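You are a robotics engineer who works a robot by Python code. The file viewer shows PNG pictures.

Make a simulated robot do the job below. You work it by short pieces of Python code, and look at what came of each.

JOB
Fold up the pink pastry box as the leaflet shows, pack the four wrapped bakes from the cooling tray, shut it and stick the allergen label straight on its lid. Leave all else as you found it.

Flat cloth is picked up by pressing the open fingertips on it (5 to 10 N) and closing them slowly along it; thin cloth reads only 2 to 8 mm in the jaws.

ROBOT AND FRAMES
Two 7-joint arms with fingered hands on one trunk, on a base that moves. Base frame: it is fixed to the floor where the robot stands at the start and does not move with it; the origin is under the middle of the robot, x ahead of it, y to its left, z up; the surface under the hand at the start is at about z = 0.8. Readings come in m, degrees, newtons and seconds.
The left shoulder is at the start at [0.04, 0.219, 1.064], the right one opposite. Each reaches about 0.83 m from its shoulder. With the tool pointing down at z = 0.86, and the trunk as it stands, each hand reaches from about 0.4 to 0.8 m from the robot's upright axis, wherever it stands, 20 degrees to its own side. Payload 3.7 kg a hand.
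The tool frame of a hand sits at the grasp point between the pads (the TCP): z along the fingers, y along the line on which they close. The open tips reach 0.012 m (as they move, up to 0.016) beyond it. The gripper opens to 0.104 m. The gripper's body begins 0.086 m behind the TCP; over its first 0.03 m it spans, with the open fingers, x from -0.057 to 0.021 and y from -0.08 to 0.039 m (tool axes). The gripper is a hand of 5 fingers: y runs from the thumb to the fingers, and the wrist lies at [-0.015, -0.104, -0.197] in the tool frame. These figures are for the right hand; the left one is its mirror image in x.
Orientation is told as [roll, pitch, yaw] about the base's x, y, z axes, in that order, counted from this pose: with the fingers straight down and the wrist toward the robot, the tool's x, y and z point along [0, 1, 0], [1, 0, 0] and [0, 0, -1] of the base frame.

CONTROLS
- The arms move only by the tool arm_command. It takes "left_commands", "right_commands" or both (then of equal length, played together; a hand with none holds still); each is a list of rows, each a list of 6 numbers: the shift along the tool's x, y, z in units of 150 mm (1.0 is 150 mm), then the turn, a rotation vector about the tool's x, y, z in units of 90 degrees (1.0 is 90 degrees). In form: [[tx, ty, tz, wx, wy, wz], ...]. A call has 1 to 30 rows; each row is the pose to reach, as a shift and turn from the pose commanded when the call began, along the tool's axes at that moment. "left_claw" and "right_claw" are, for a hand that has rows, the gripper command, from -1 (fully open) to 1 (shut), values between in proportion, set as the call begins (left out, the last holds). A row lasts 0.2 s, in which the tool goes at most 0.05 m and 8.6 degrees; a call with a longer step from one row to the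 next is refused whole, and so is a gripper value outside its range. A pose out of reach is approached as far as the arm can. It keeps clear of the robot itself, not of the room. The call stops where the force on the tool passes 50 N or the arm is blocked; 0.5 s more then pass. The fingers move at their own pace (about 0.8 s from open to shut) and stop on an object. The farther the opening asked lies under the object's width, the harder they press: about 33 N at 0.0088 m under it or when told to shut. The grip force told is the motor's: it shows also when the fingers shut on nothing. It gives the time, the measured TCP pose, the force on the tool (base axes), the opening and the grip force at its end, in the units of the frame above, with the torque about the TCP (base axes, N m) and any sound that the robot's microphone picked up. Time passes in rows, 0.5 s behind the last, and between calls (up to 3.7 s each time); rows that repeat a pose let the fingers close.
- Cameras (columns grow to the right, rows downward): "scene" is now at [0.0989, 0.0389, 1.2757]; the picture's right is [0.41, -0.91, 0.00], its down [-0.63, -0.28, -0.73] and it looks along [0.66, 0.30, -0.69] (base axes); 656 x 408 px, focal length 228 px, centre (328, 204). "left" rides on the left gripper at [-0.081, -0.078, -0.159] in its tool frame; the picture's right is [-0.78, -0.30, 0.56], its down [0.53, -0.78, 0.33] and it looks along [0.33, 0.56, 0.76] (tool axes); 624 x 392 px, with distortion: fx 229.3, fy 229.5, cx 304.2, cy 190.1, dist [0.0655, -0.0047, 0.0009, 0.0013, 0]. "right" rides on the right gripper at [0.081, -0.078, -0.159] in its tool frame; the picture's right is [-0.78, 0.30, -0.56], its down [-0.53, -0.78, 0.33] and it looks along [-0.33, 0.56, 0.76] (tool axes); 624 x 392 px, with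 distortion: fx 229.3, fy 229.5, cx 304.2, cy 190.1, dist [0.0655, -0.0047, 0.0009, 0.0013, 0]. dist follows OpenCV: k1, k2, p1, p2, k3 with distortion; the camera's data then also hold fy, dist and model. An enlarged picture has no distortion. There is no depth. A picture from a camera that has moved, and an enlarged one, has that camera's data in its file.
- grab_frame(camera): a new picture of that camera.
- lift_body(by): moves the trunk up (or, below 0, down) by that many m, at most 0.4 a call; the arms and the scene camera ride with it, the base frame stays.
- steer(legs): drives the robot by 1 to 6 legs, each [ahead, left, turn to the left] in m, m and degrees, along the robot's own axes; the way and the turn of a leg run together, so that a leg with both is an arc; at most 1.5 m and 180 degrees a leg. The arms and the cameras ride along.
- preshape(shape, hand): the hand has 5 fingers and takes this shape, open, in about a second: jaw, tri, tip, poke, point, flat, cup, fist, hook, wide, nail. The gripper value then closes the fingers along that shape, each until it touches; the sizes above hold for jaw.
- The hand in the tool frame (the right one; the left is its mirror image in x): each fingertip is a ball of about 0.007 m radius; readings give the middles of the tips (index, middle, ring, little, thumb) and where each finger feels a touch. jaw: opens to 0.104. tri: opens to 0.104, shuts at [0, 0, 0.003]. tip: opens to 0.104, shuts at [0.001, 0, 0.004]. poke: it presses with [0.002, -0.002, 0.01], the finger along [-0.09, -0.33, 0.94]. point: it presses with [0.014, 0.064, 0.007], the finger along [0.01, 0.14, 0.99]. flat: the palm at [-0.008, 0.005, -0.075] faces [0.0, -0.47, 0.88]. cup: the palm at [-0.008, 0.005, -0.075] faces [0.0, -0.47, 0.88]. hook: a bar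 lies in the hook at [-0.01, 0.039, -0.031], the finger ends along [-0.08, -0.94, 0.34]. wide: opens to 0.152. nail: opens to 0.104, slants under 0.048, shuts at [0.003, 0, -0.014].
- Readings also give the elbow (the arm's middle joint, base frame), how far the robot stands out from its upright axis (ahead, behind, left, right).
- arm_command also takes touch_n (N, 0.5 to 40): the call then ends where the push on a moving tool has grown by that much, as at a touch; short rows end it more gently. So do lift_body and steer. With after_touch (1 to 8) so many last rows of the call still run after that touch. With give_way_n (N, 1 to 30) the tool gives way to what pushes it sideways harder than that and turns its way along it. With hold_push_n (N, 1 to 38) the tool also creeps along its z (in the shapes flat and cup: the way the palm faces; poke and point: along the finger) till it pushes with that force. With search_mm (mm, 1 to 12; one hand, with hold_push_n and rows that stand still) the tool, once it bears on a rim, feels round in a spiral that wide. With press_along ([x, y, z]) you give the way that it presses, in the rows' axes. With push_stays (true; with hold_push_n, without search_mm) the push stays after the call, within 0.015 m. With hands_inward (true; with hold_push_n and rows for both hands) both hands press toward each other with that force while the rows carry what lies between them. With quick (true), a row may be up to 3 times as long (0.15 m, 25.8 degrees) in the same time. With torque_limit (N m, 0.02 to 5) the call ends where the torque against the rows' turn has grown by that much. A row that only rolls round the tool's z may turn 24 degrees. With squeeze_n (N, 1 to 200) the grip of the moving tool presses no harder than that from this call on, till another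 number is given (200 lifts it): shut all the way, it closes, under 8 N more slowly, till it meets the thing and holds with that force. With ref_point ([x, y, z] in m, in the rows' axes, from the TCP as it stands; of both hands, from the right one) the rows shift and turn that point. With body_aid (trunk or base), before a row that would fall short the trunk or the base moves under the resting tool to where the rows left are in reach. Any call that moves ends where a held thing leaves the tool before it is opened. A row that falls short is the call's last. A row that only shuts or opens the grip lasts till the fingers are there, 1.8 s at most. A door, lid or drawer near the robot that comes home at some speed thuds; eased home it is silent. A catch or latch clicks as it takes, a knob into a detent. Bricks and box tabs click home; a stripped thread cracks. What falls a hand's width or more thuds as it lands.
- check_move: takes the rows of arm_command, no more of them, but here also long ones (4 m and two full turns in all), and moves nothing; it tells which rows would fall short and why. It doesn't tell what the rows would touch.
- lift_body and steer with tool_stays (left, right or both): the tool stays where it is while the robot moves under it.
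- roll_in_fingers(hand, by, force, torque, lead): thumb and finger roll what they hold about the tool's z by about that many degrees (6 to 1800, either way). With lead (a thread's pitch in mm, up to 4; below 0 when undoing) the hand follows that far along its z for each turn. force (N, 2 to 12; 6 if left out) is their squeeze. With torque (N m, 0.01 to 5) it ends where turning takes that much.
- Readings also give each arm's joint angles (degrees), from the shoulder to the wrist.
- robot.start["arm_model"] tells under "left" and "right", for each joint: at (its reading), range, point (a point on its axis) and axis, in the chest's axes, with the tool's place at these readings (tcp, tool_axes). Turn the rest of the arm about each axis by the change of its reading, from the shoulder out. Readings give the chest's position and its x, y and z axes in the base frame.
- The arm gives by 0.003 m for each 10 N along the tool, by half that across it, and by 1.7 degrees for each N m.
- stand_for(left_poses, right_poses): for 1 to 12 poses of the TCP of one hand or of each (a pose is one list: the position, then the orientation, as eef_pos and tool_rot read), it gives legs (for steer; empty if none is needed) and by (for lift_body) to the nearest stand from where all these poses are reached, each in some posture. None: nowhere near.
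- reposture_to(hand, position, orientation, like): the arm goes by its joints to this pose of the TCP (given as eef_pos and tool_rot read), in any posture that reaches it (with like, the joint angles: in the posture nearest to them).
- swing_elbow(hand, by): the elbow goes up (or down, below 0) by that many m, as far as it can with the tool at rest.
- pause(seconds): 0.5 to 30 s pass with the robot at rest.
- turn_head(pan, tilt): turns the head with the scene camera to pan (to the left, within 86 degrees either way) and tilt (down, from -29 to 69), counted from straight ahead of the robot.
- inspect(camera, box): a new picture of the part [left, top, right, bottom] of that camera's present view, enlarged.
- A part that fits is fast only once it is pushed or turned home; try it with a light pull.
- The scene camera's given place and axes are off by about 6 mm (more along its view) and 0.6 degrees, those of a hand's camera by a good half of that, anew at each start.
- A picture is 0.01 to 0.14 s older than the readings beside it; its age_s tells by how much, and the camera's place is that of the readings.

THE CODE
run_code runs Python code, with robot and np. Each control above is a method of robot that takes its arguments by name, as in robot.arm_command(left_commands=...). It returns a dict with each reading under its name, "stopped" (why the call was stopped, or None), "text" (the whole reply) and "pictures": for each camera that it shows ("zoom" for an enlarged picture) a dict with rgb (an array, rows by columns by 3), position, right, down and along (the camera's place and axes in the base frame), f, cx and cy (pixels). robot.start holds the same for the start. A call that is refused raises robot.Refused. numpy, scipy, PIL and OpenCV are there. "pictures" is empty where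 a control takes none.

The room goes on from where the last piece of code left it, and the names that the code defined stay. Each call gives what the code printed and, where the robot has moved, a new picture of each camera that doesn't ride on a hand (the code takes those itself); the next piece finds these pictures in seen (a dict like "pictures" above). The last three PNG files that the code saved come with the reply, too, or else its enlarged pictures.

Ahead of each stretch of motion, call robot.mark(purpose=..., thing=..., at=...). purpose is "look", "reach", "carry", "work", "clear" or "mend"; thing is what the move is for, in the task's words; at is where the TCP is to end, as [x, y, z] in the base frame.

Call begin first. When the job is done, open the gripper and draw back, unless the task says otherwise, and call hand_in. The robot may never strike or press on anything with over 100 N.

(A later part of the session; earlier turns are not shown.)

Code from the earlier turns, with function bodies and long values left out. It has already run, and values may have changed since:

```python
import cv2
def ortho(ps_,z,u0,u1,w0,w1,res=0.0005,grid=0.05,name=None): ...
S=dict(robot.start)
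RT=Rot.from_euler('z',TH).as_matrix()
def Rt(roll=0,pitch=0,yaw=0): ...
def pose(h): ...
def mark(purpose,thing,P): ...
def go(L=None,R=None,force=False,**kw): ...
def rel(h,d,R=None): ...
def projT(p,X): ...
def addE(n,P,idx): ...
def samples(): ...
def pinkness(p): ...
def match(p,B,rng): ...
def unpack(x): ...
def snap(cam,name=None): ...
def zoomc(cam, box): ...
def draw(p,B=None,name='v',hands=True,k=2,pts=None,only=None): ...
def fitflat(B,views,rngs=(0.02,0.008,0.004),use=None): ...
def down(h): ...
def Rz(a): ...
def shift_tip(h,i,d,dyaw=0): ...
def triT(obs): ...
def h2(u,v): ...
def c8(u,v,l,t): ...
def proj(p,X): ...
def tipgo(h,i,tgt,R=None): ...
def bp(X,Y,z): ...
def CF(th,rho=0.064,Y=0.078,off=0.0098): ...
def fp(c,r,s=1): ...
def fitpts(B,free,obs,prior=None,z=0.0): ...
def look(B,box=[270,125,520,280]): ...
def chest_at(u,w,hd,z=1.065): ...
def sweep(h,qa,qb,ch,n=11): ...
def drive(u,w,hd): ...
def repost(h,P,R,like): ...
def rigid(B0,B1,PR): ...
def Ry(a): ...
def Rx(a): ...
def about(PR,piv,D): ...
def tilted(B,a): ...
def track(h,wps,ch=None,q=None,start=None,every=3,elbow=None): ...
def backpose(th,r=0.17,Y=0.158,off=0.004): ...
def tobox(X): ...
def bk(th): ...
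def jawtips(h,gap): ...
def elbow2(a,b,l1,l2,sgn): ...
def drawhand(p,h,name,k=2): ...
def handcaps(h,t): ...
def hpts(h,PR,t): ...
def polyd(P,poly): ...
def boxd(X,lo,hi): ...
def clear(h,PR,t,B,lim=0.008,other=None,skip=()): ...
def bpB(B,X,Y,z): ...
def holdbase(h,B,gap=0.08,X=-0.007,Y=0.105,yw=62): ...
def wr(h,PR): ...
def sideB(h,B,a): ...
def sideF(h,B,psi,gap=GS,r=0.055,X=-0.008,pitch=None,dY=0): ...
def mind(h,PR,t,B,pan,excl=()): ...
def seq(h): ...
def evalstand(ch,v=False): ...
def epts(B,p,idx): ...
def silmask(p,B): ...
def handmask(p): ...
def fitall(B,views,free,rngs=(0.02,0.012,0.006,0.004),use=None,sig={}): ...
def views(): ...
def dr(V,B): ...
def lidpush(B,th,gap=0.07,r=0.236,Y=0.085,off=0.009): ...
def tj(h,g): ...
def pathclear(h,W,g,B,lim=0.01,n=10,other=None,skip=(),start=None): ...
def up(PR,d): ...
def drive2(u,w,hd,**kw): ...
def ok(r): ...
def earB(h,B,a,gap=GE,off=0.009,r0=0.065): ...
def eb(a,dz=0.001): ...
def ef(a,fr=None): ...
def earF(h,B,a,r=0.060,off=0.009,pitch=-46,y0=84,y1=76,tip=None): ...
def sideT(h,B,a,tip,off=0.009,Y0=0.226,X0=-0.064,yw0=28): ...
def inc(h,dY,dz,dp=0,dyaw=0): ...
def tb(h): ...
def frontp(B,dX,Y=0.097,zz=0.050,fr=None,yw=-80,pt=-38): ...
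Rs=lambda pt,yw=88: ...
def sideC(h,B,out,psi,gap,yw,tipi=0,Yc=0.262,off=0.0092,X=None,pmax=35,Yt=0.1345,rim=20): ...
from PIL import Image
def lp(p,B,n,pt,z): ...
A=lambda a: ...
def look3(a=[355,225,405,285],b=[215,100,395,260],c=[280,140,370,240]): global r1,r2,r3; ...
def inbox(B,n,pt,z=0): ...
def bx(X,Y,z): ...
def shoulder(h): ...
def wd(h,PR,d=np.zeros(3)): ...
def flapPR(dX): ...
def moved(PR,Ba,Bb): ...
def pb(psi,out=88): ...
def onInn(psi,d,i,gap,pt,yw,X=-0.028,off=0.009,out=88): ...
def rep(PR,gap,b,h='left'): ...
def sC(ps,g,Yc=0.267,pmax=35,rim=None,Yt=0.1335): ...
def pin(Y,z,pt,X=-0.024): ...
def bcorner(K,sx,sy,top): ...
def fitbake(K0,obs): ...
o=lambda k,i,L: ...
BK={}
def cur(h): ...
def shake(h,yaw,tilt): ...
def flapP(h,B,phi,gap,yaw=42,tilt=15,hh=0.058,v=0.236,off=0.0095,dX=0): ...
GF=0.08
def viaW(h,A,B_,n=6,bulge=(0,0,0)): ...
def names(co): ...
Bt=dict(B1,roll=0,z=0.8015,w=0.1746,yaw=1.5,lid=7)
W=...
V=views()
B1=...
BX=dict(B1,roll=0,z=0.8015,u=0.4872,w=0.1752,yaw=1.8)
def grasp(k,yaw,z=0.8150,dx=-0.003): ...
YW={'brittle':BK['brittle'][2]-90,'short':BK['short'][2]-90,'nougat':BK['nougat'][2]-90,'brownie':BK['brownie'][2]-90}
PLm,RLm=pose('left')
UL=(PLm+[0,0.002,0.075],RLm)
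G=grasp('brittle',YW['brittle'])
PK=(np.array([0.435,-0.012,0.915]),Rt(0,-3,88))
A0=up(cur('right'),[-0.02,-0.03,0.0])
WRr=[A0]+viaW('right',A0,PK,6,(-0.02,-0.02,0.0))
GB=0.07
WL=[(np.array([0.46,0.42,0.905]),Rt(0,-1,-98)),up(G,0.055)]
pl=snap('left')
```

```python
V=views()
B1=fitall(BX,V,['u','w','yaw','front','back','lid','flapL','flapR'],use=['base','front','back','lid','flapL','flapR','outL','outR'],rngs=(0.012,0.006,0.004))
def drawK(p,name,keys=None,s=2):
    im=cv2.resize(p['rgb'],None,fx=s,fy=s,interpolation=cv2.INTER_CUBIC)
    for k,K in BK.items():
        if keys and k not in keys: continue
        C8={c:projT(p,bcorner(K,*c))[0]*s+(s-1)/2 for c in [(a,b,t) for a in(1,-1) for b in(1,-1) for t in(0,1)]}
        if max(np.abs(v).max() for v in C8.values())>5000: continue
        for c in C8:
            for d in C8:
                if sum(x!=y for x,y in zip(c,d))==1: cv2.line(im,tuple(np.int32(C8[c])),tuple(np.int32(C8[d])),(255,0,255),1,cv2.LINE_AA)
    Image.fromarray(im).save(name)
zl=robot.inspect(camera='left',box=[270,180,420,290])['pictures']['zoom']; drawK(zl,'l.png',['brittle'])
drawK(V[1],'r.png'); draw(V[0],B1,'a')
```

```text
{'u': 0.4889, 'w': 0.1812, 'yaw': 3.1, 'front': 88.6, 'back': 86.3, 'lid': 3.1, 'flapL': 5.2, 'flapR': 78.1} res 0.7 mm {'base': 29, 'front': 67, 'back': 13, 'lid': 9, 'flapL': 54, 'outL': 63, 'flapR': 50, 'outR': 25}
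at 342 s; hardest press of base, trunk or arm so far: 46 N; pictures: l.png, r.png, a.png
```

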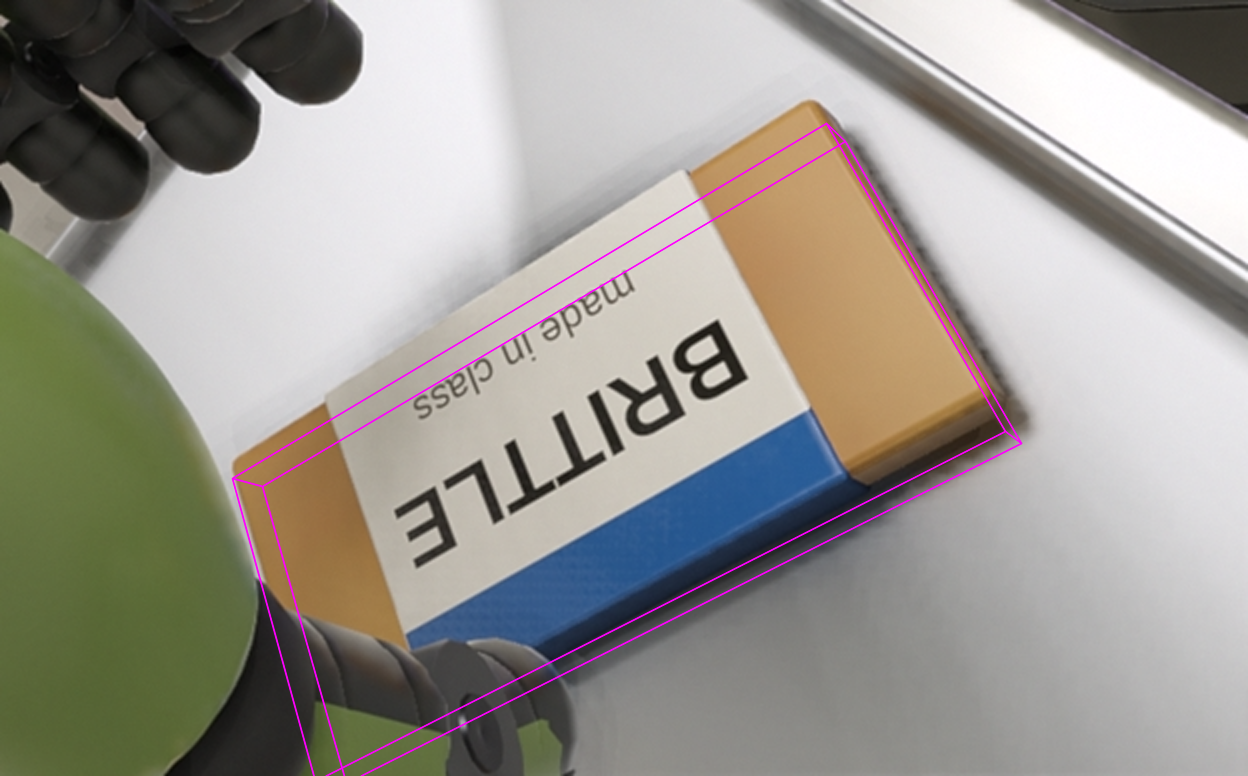

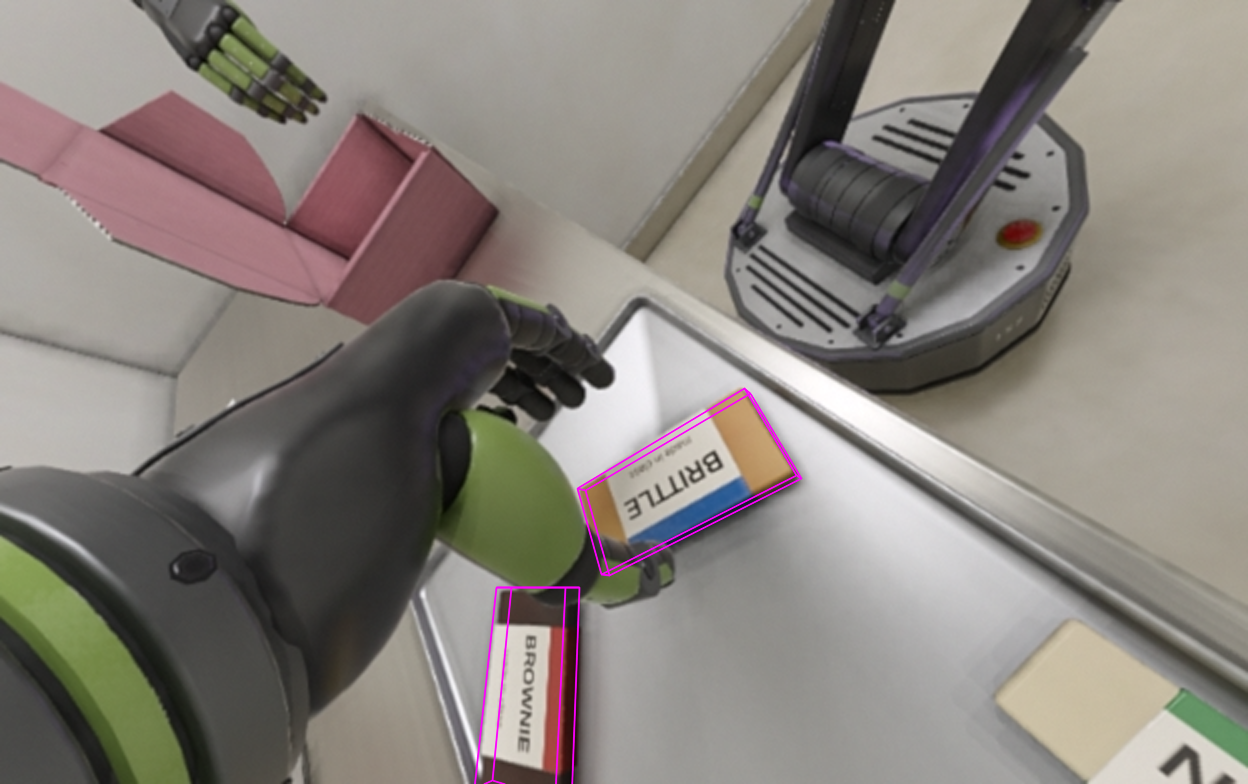

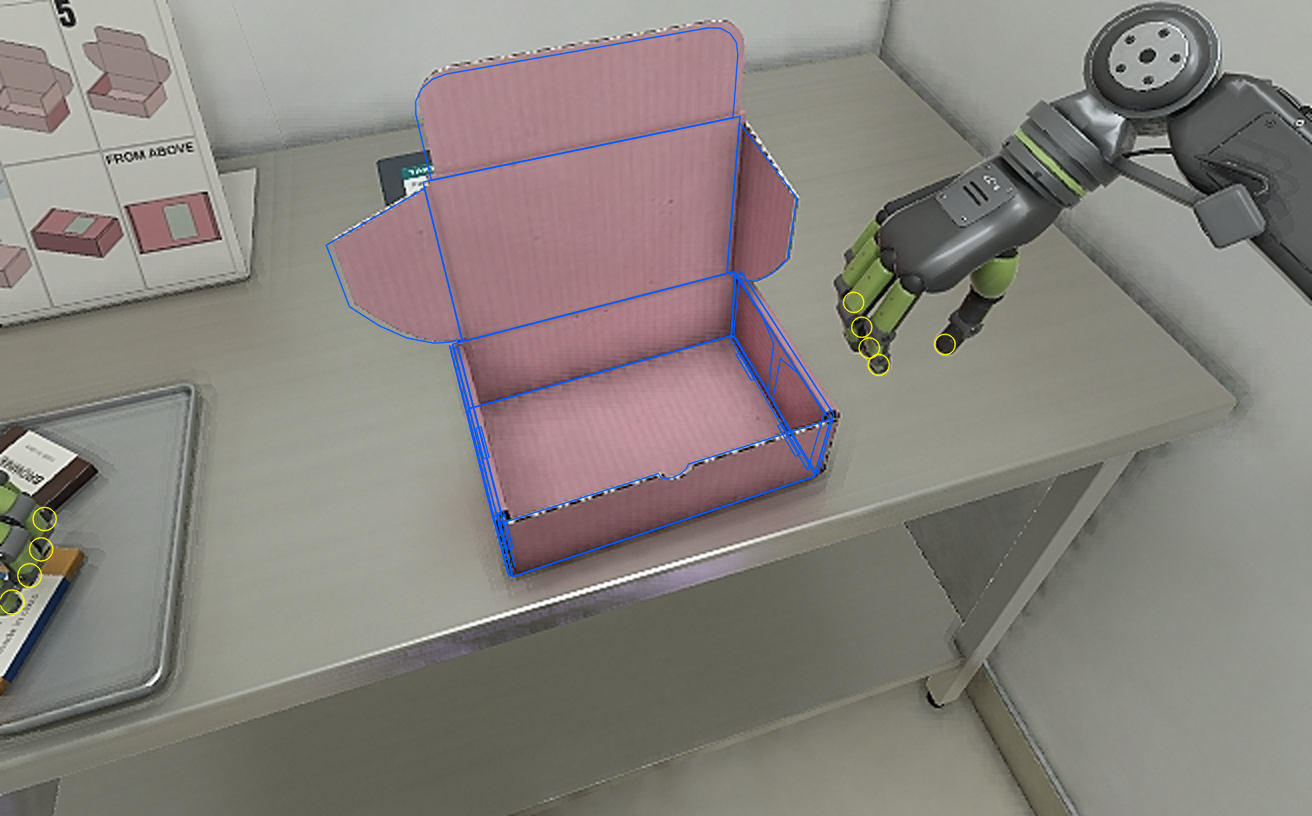

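```python
BX=dict(B1,front=86.5,flapL=7,w=0.180)
G=grasp('brittle',YW['brittle'],z=0.8152)
mark('reach','brittle',G[0])
r=ok(go(L=[up(G,0.008),G],step=0.016))
r=ok(go(L=rel('left',[0,0,0]),lg=0,squeeze_n=9,hold=1))
zl=snap('left'); drawK(zl,'l.png',['brittle'])
def place(Y,X,z,dx=-0.003):
    R=Rz(BX['yaw'])@Rt(0,-1,-90); return (bpB(BX,X,Y,z)+R[:,0]*dx,R)
D=place(-0.039,0.002,0.8165)
print(clear('left',D,tj('left',0.062),BX,lim=0.015,skip=('base','table')))
WL=[up(G,0.035),(np.array([0.468,0.47,0.905]),Rt(0,-1,-101)),up(place(0.13,-0.008,0.912),0),place(-0.02,-0.002,0.908),place(-0.039,0.002,0.885),D]
pathclear('left',WL,0.05,BX,lim=0.012,n=24,skip=('bakes','tray','table','base'),other=('right',cur('right'),tj('right',0.04)))
```

```text
left P [0.4632 0.6281 0.8178] rpy [   0.1   -1.  -110.9] F [ 0.1 -0.6  0.5] T [ 0.04  0.01 -0.03] gap 0.07 ff 0.1 el [0.26 0.79 1.14] q [  93   71 -120   80  -44   71   71]
stopped: None {'left_mean force': [0.0, 0.1, 0.13], 'left_touch': [[-0.006, 0.0247, 0.0041], [0.0115, 0.023, 0.0034], [0.0267, 0.0221, 0.0025], None, [0.0, -0.0267, 0.0024]], 'right_mean force': [-0.07, -0.05, 0.0]}
left P [0.4635 0.6283 0.8181] rpy [   0.1   -1.  -110.8] F [-0.4  0.2 -0.2] T [ 0.04  0.03 -0.04] gap 0.045 ff 8.6 el [0.26 0.78 1.14] q [  93   71 -120   80  -44   71   71]
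middle1/innR:5 ring1/innR:6 index1/innR:6 middle2/innR:7 middle1/earBR:8 ring2/innR:8 index2/innR:8
l 22 [0.49  0.141 0.842] middle1/innR:8 ring1/rimR:9 ring1/innR:9 index1/innR:9 middle1/rimR:10 index1/rimR:10 middle2/innR:10
l 23 [0.49  0.141 0.816] middle1/innR:8 ring1/innR:9 index1/innR:9 middle2/innR:10 ring2/innR:11 index2/innR:11 ring1/earBR:12
at 345 s; hardest press of base, trunk or arm so far: 46 N; pictures: scene, l.png
```

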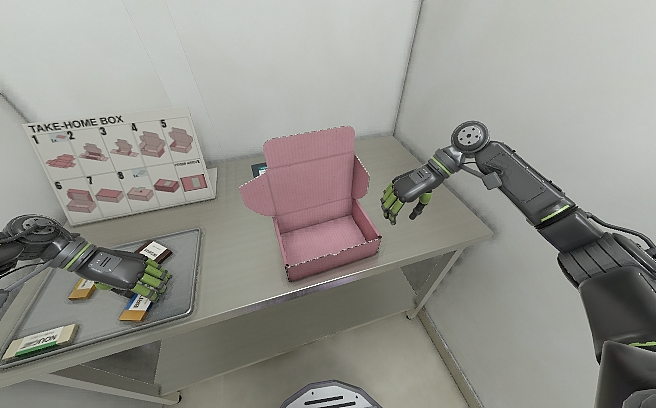

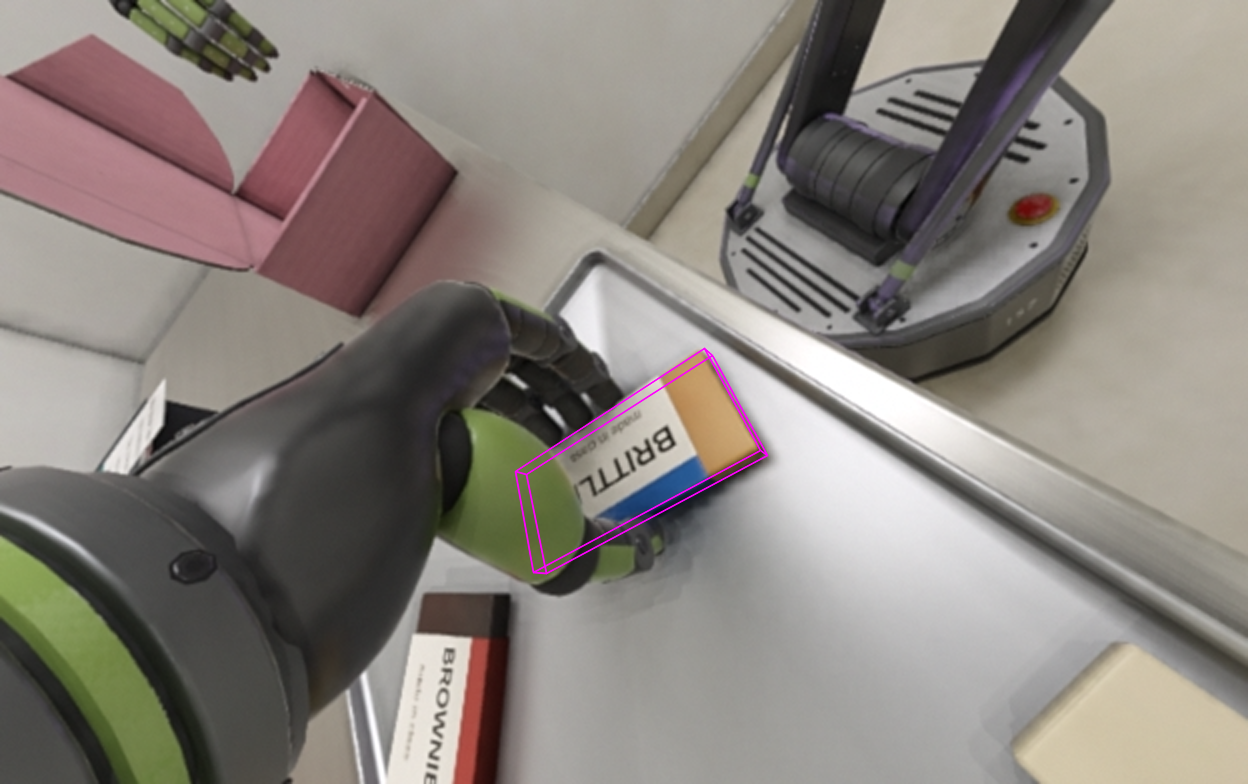

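```python
P,R=cur('left')
D=place(-0.038,0.002,0.8195)
WL=[(P+[0,0,0.03],R),(np.array([0.468,0.47,0.905]),Rt(0,-1,-101)),place(0.13,-0.008,0.914),place(-0.015,-0.002,0.91),place(-0.038,0.002,0.885),up(D,0.008)]
mark('carry','brittle',D[0])
r=ok(go(L=WL[:1],step=0.015,quiet=True))
print('load',np.round(RT.T@np.array(S['left_contact_force']),2),S['left_finger_gap'])
r=ok(go(L=WL[1:],step=0.032))
r=go(L=[up(D,-0.004)],step=0.004,touch_n=2)
V=views(); dr(V,BX)
```

```text
stopped: None {'left_touch': [[-0.006, 0.0242, 0.0043], [0.0106, 0.0233, 0.0046], [0.0274, 0.0232, 0.0037], None, [-0.0001, -0.0256, 0.0031]]}
load [-1.04  0.01 -0.2 ] 0.0444
stopped: None {'left_touch': [[-0.0067, 0.0239, 0.0045], [0.0118, 0.0236, 0.0042], [0.0269, 0.0229, 0.0046], None, [-0.0007, -0.0258, 0.0029]]}
left P [0.4848 0.1405 0.8261] rpy [  0.   -0.7 -87. ] F [-0.6 -0.1 -0.5] T [ 0.03  0.01 -0.01] gap 0.045 ff 8.8 el [0.4  0.49 1.17] q [  98    7 -126   78  -51   23  148]
stopped: stopped in row 3 (left hand): the force on the tool changed by as much as was asked; the commanded pose now lies on the row's line, as far along as the tool got {'left_touch': [[-0.0065, 0.0243, 0.0045], [0.012, 0.022, 0.0039], [0.0272, 0.0233, 0.0055], None, [0.0, -0.0255, 0.0037]]}
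left P [0.4926 0.1401 0.8198] rpy [  0.   -1.2 -87. ] F [0.6 0.2 0.3] T [-0.06 -0.09 -0.02] gap 0.0451 ff 8.3 el [0.4  0.49 1.16] q [  96    8 -125   76  -51   23  146]
at 351 s; hardest press of base, trunk or arm so far: 46 N; pictures: scene, a.png, l.png, r.png
```

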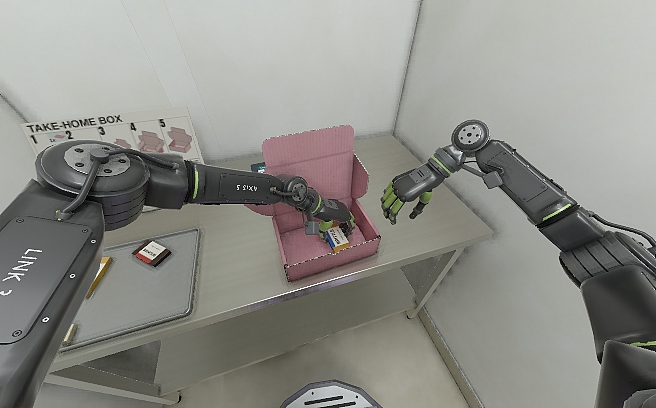

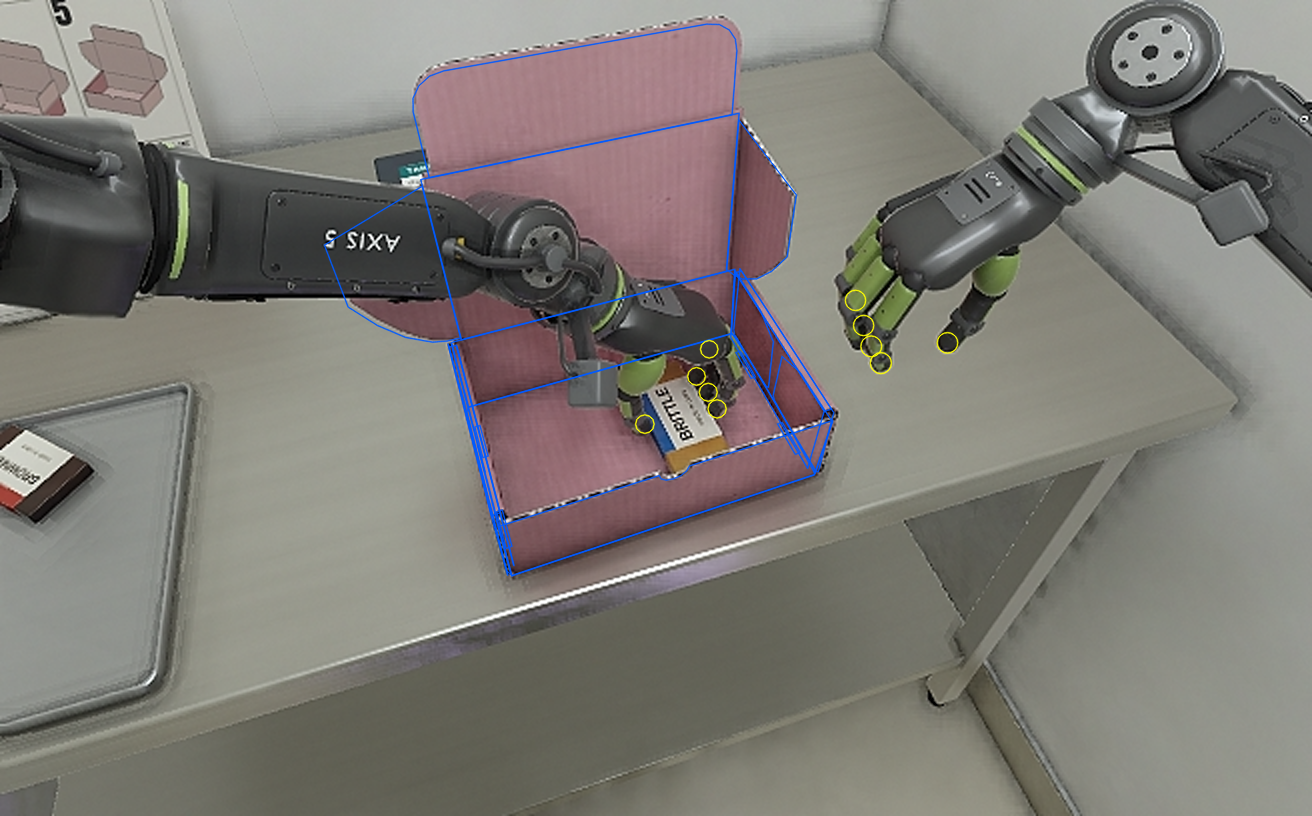

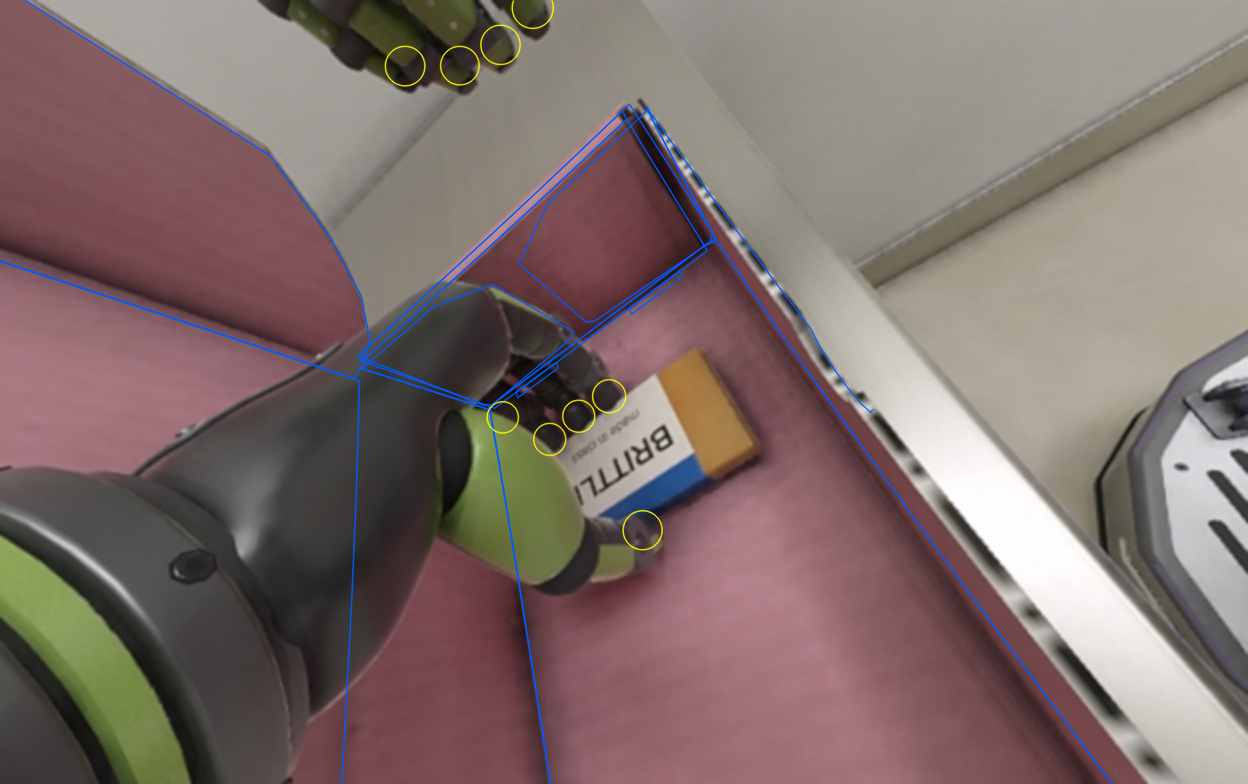

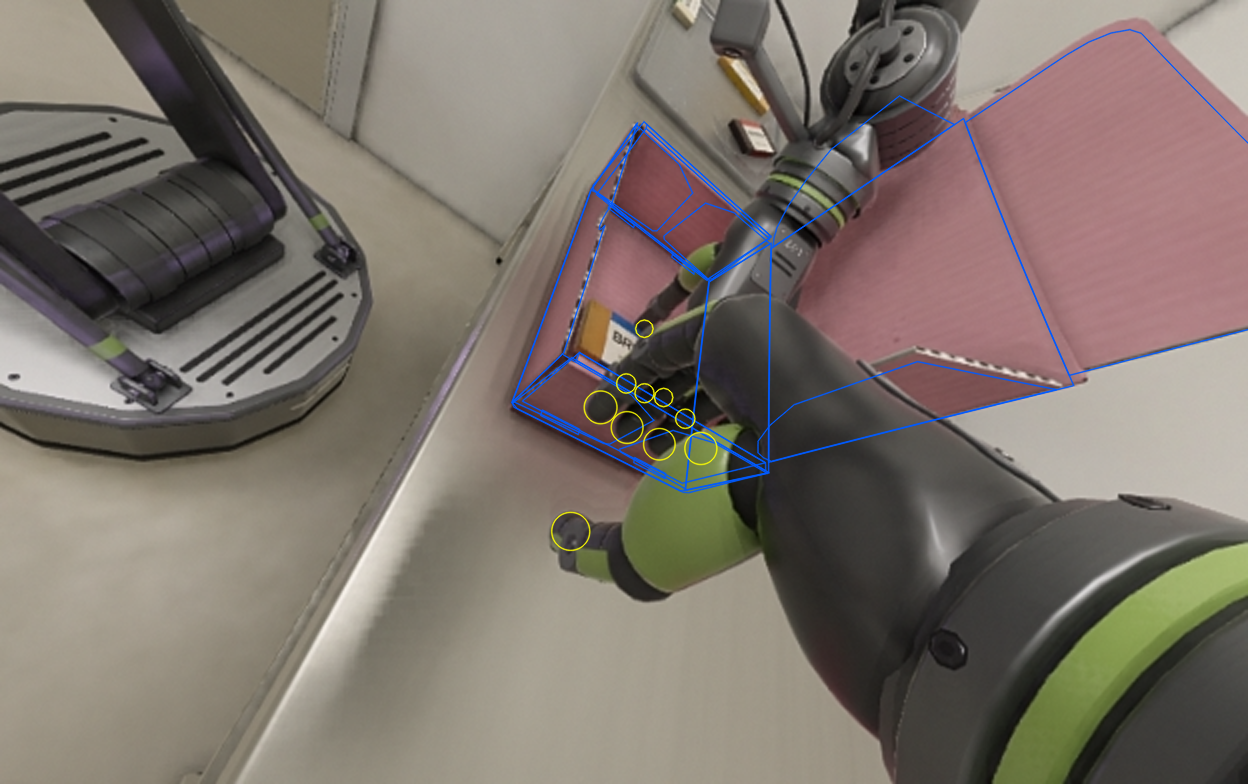

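```python
Dlast=cur('left')
G=grasp('brownie',YW['brownie'],z=0.8165,dx=-0.017)
P,R=cur('left')
WL=[(P+[0,0.002,0.05],R),place(-0.01,-0.004,0.905),place(0.14,-0.012,0.912),(np.array([0.50,0.47,0.90]),Rt(0,-1,-66)),up(G,0.045)]
pathclear('left',WL,0.062,BX,lim=0.012,n=24,skip=('bakes','tray','table','base'))
r=go(L=WL+[G],check=True)
```

```text
l 0 [0.493 0.141 0.844] middle1/rimR:5 middle1/innR:5 ring1/rimR:6 index1/rimR:6 ring1/innR:6 index1/innR:6 middle2/rimR:7
l 13 [0.486 0.409 0.905] little1/flapL:3 little2/flapL:5
16 every row is in reach
left fingertips at the last pose, as now bent (base frame): [[0.394, 0.753, 0.813], [0.401, 0.769, 0.813], [0.404, 0.785, 0.817], [0.427, 0.792, 0.829], [0.341, 0.784, 0.813]]
at 351 s; hardest press of base, trunk or arm so far: 46 N; pictures: scene
```

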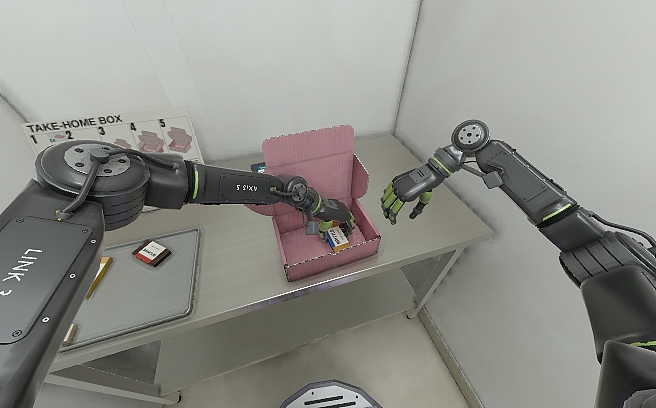

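```python
WL=[(P+[0,0.003,0.05],R),place(-0.01,-0.008,0.905),place(0.14,-0.025,0.912),(np.array([0.475,0.46,0.90]),Rt(0,-1,-70)),up(G,0.04)]
mark('clear','brittle',WL[1][0])
r=ok(go(L=rel('left',[0,0,0.0005]),lg=0.061,quiet=True))
mark('reach','brownie',G[0])
r=ok(go(L=WL,step=0.035))
pl=snap('left'); drawK(pl,'l.png'); 
ps=snap('scene'); o_=ortho([pl],0.814,0.50,0.70,0.52,0.74,res=0.00025,name='a.png')
```

```text
left P [0.5865 0.6231 0.8558] rpy [  0.2  -1.3 -42.6] F [0.2 0.2 0.5] T [ 0.   -0.02  0.  ] gap 0.0611 ff 0.1 el [0.25 0.79 1.16] q [ 101   71 -122   84  -60   34  143]
at 357 s; hardest press of base, trunk or arm so far: 46 N; pictures: scene, l.png, a.png
```

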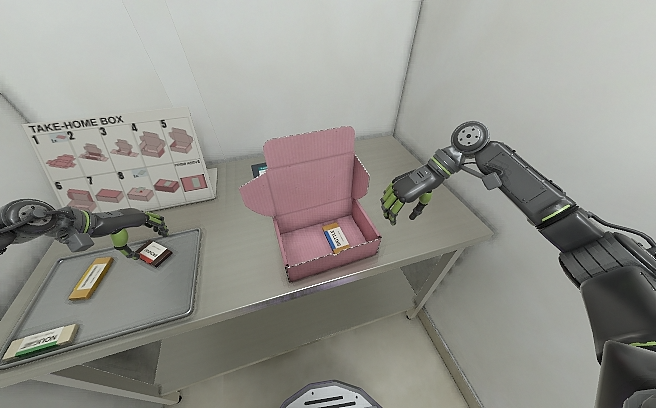

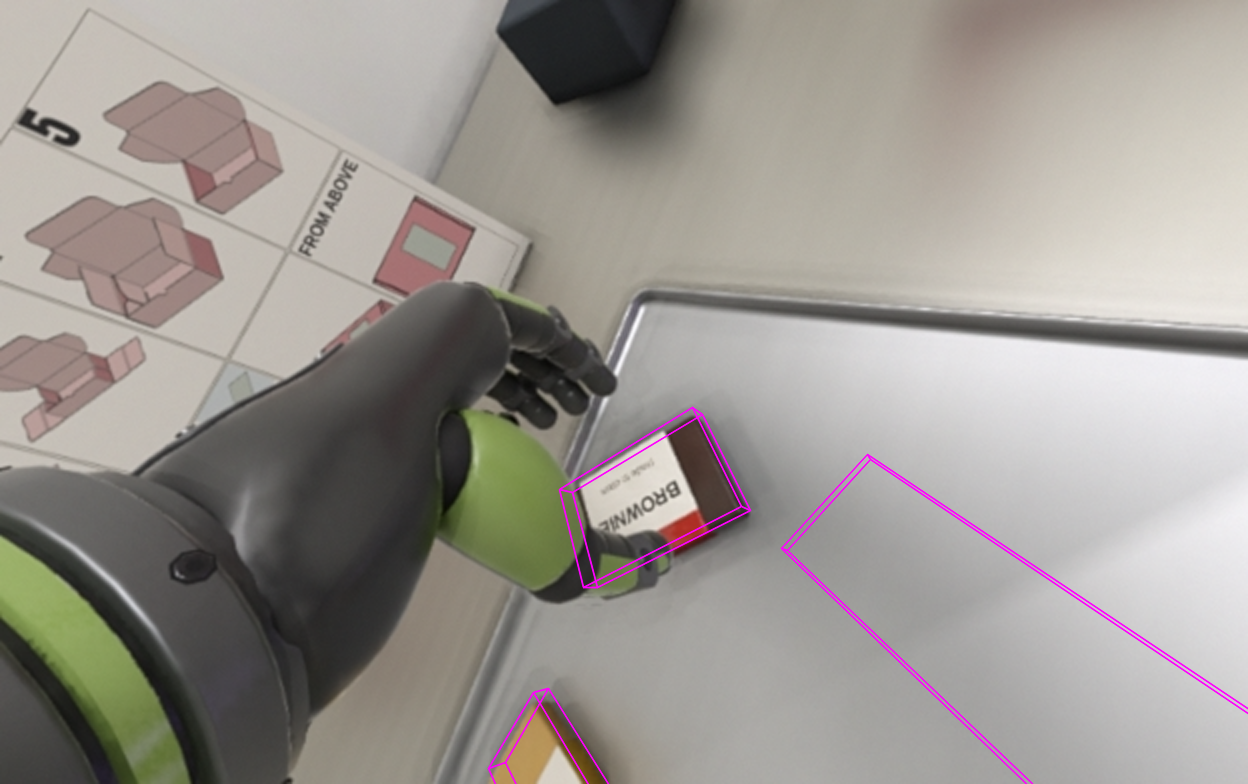

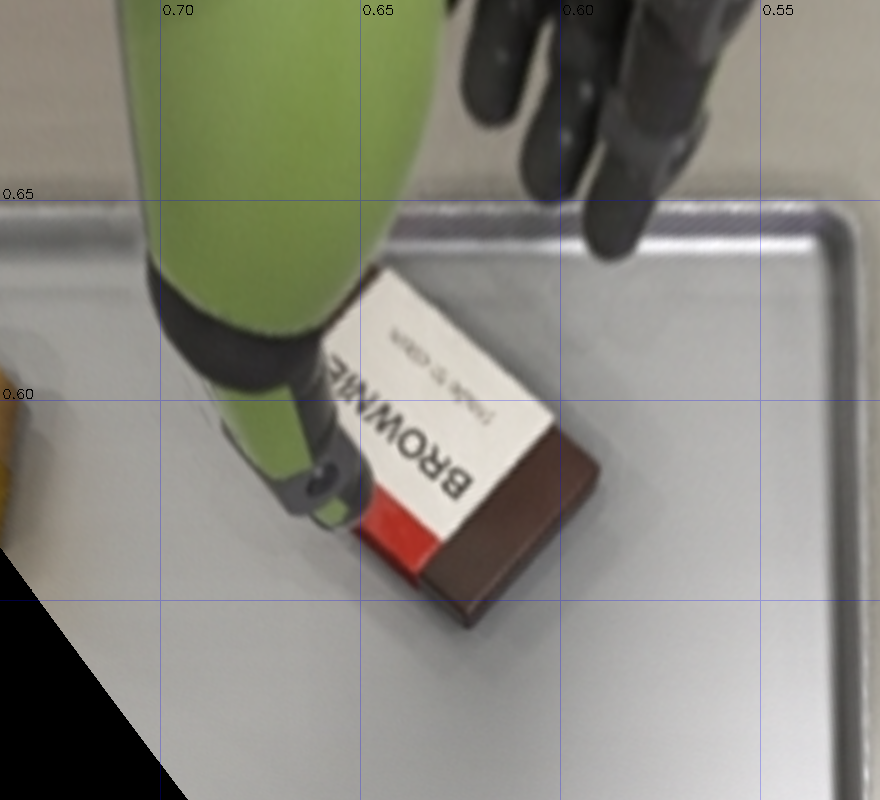

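```python
BK['brownie'][:2]+=[-0.0025,0.0028]
G=grasp('brownie',YW['brownie'],z=0.8172,dx=-0.017)
r=ok(go(L=[up(G,0.012),G],lg=0.067,step=0.014))
r=ok(go(L=rel('left',[0,0,0]),lg=0,squeeze_n=9,hold=1))
pl=snap('left'); drawK(pl,'l.png',['brownie'])
D=place(0.041,0.0,0.8195,dx=-0.017)
print(clear('left',D,tj('left',0.064),BX,lim=0.015,skip=('base','table')))
P,R=cur('left')
WL=[(P+[-0.003,-0.002,0.03],R),(np.array([0.475,0.47,0.905]),Rt(0,-1,-72)),place(0.14,-0.01,0.916,-0.017),place(0.05,-0.002,0.912,-0.017),place(0.041,0,0.885,-0.017),up(D,0.012)]
pathclear('left',WL,0.05,BX,lim=0.012,n=24,skip=('bakes','tray','table','base'))
r=go(L=WL+[D],check=True)
```

```text
left P [0.5795 0.6273 0.8176] rpy [ -0.1  -0.8 -42.6] F [-0.2  0.5  0.4] T [ 0.03  0.04 -0.03] gap 0.066 ff 0.1 el [0.26 0.78 1.14] q [  95   70 -121   83  -58   30  138]
stopped: None {'left_mean force': [0.21, 0.05, 0.17], 'left_touch': [[-0.0052, 0.0249, 0.0035], [0.0109, 0.0247, 0.0043], [0.0269, 0.0252, 0.0015], None, [-0.0016, -0.0272, 0.0033]], 'right_mean force': [0.1, -0.07, 0.17]}
left P [0.5794 0.627  0.8179] rpy [ -0.1  -0.8 -42.6] F [-0.5  0.4 -0.2] T [ 0.01 -0.01 -0.01] gap 0.047 ff 8.8 el [0.26 0.78 1.14] q [  95   70 -122   83  -58   30  139]
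thumb1/innL:10 thumb2/innL:12 thumb1/earFL:13
15 every row is in reach
left fingertips at the last pose, as now bent (base frame): [[0.389, 0.32, 0.816], [0.405, 0.326, 0.816], [0.419, 0.331, 0.82], [0.438, 0.327, 0.832], [0.371, 0.379, 0.816]]
at 360 s; hardest press of base, trunk or arm so far: 46 N; pictures: scene, l.png
```

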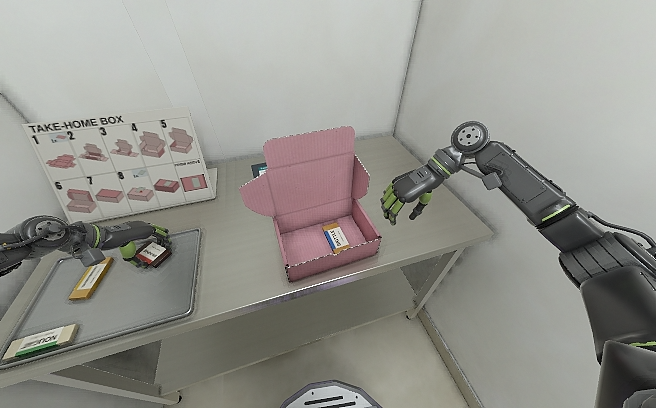

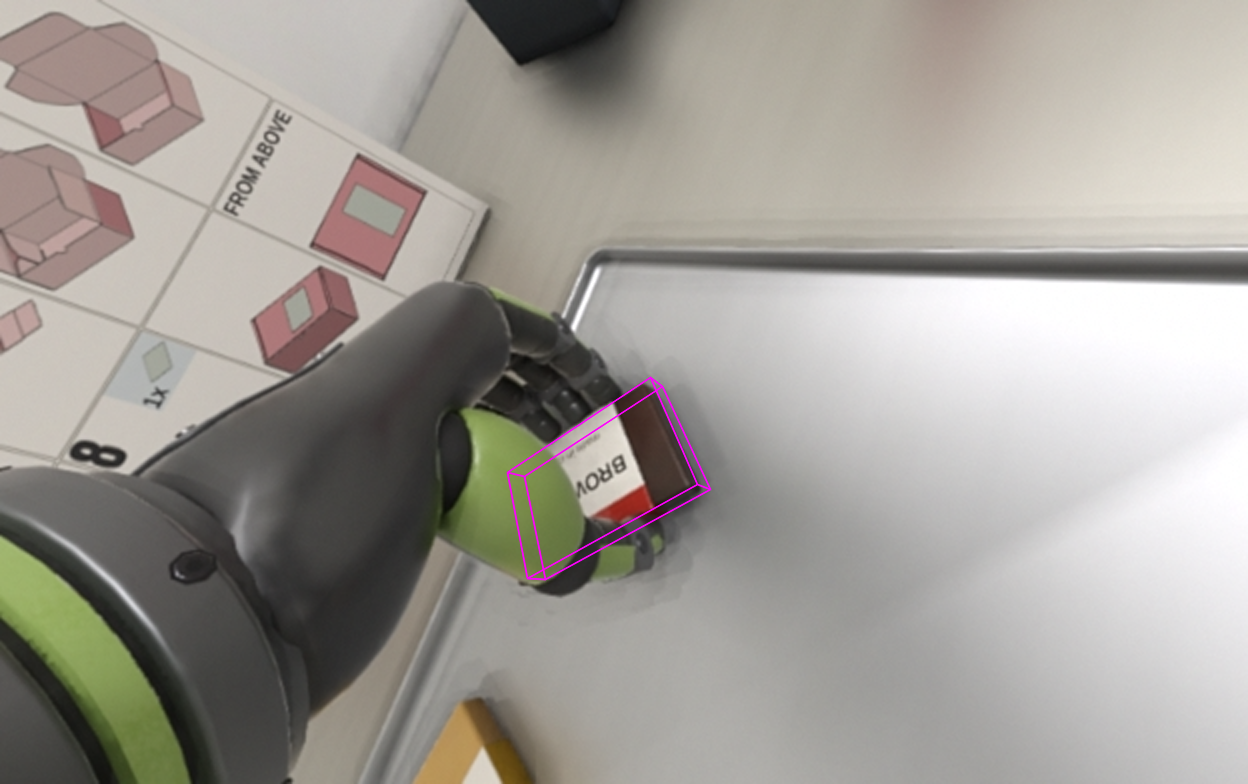

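```python
mark('carry','brownie',D[0])
r=ok(go(L=WL[:-1],step=0.032,quiet=True))
print(cur('left')[0],WL[-2][0])
r=ok(go(L=[up(D,0.007)],step=0.022,quiet=True))
r=go(L=[up(D,-0.004)],step=0.004,touch_n=2)
V=views(); dr(V,BX)
```

```text
stopped: None {'left_touch': [[-0.0057, 0.025, 0.0043], [0.0108, 0.0245, 0.0045], [0.0271, 0.025, 0.0018], None, [-0.0016, -0.027, 0.0037]]}
[0.4738 0.2197 0.886 ] [0.4696 0.22   0.885 ]
stopped: None {'left_touch': [[-0.0064, 0.0249, 0.0039], [0.0111, 0.0255, 0.0033], [0.0278, 0.0238, 0.0027], None, [-0.0001, -0.0275, 0.0029]]}
stopped: stopped in row 3 (left hand): the force on the tool changed by as much as was asked; the commanded pose now lies on the row's line, as far along as the tool got {'left_touch': [[-0.0057, 0.0247, 0.0039], [0.0097, 0.0241, 0.0037], [0.0282, 0.0242, 0.0018], None, [0.0008, -0.0276, 0.003]]}
left P [0.4712 0.2206 0.8175] rpy [  0.3  -1.1 -86.9] F [0.8 0.3 0.3] T [ 0.   -0.05  0.01] gap 0.0471 ff 9.3 el [0.4  0.58 1.15] q [  94   24 -120   93  -73   24  158]
at 366 s; hardest press of base, trunk or arm so far: 46 N; pictures: scene, a.png, l.png, r.png
```

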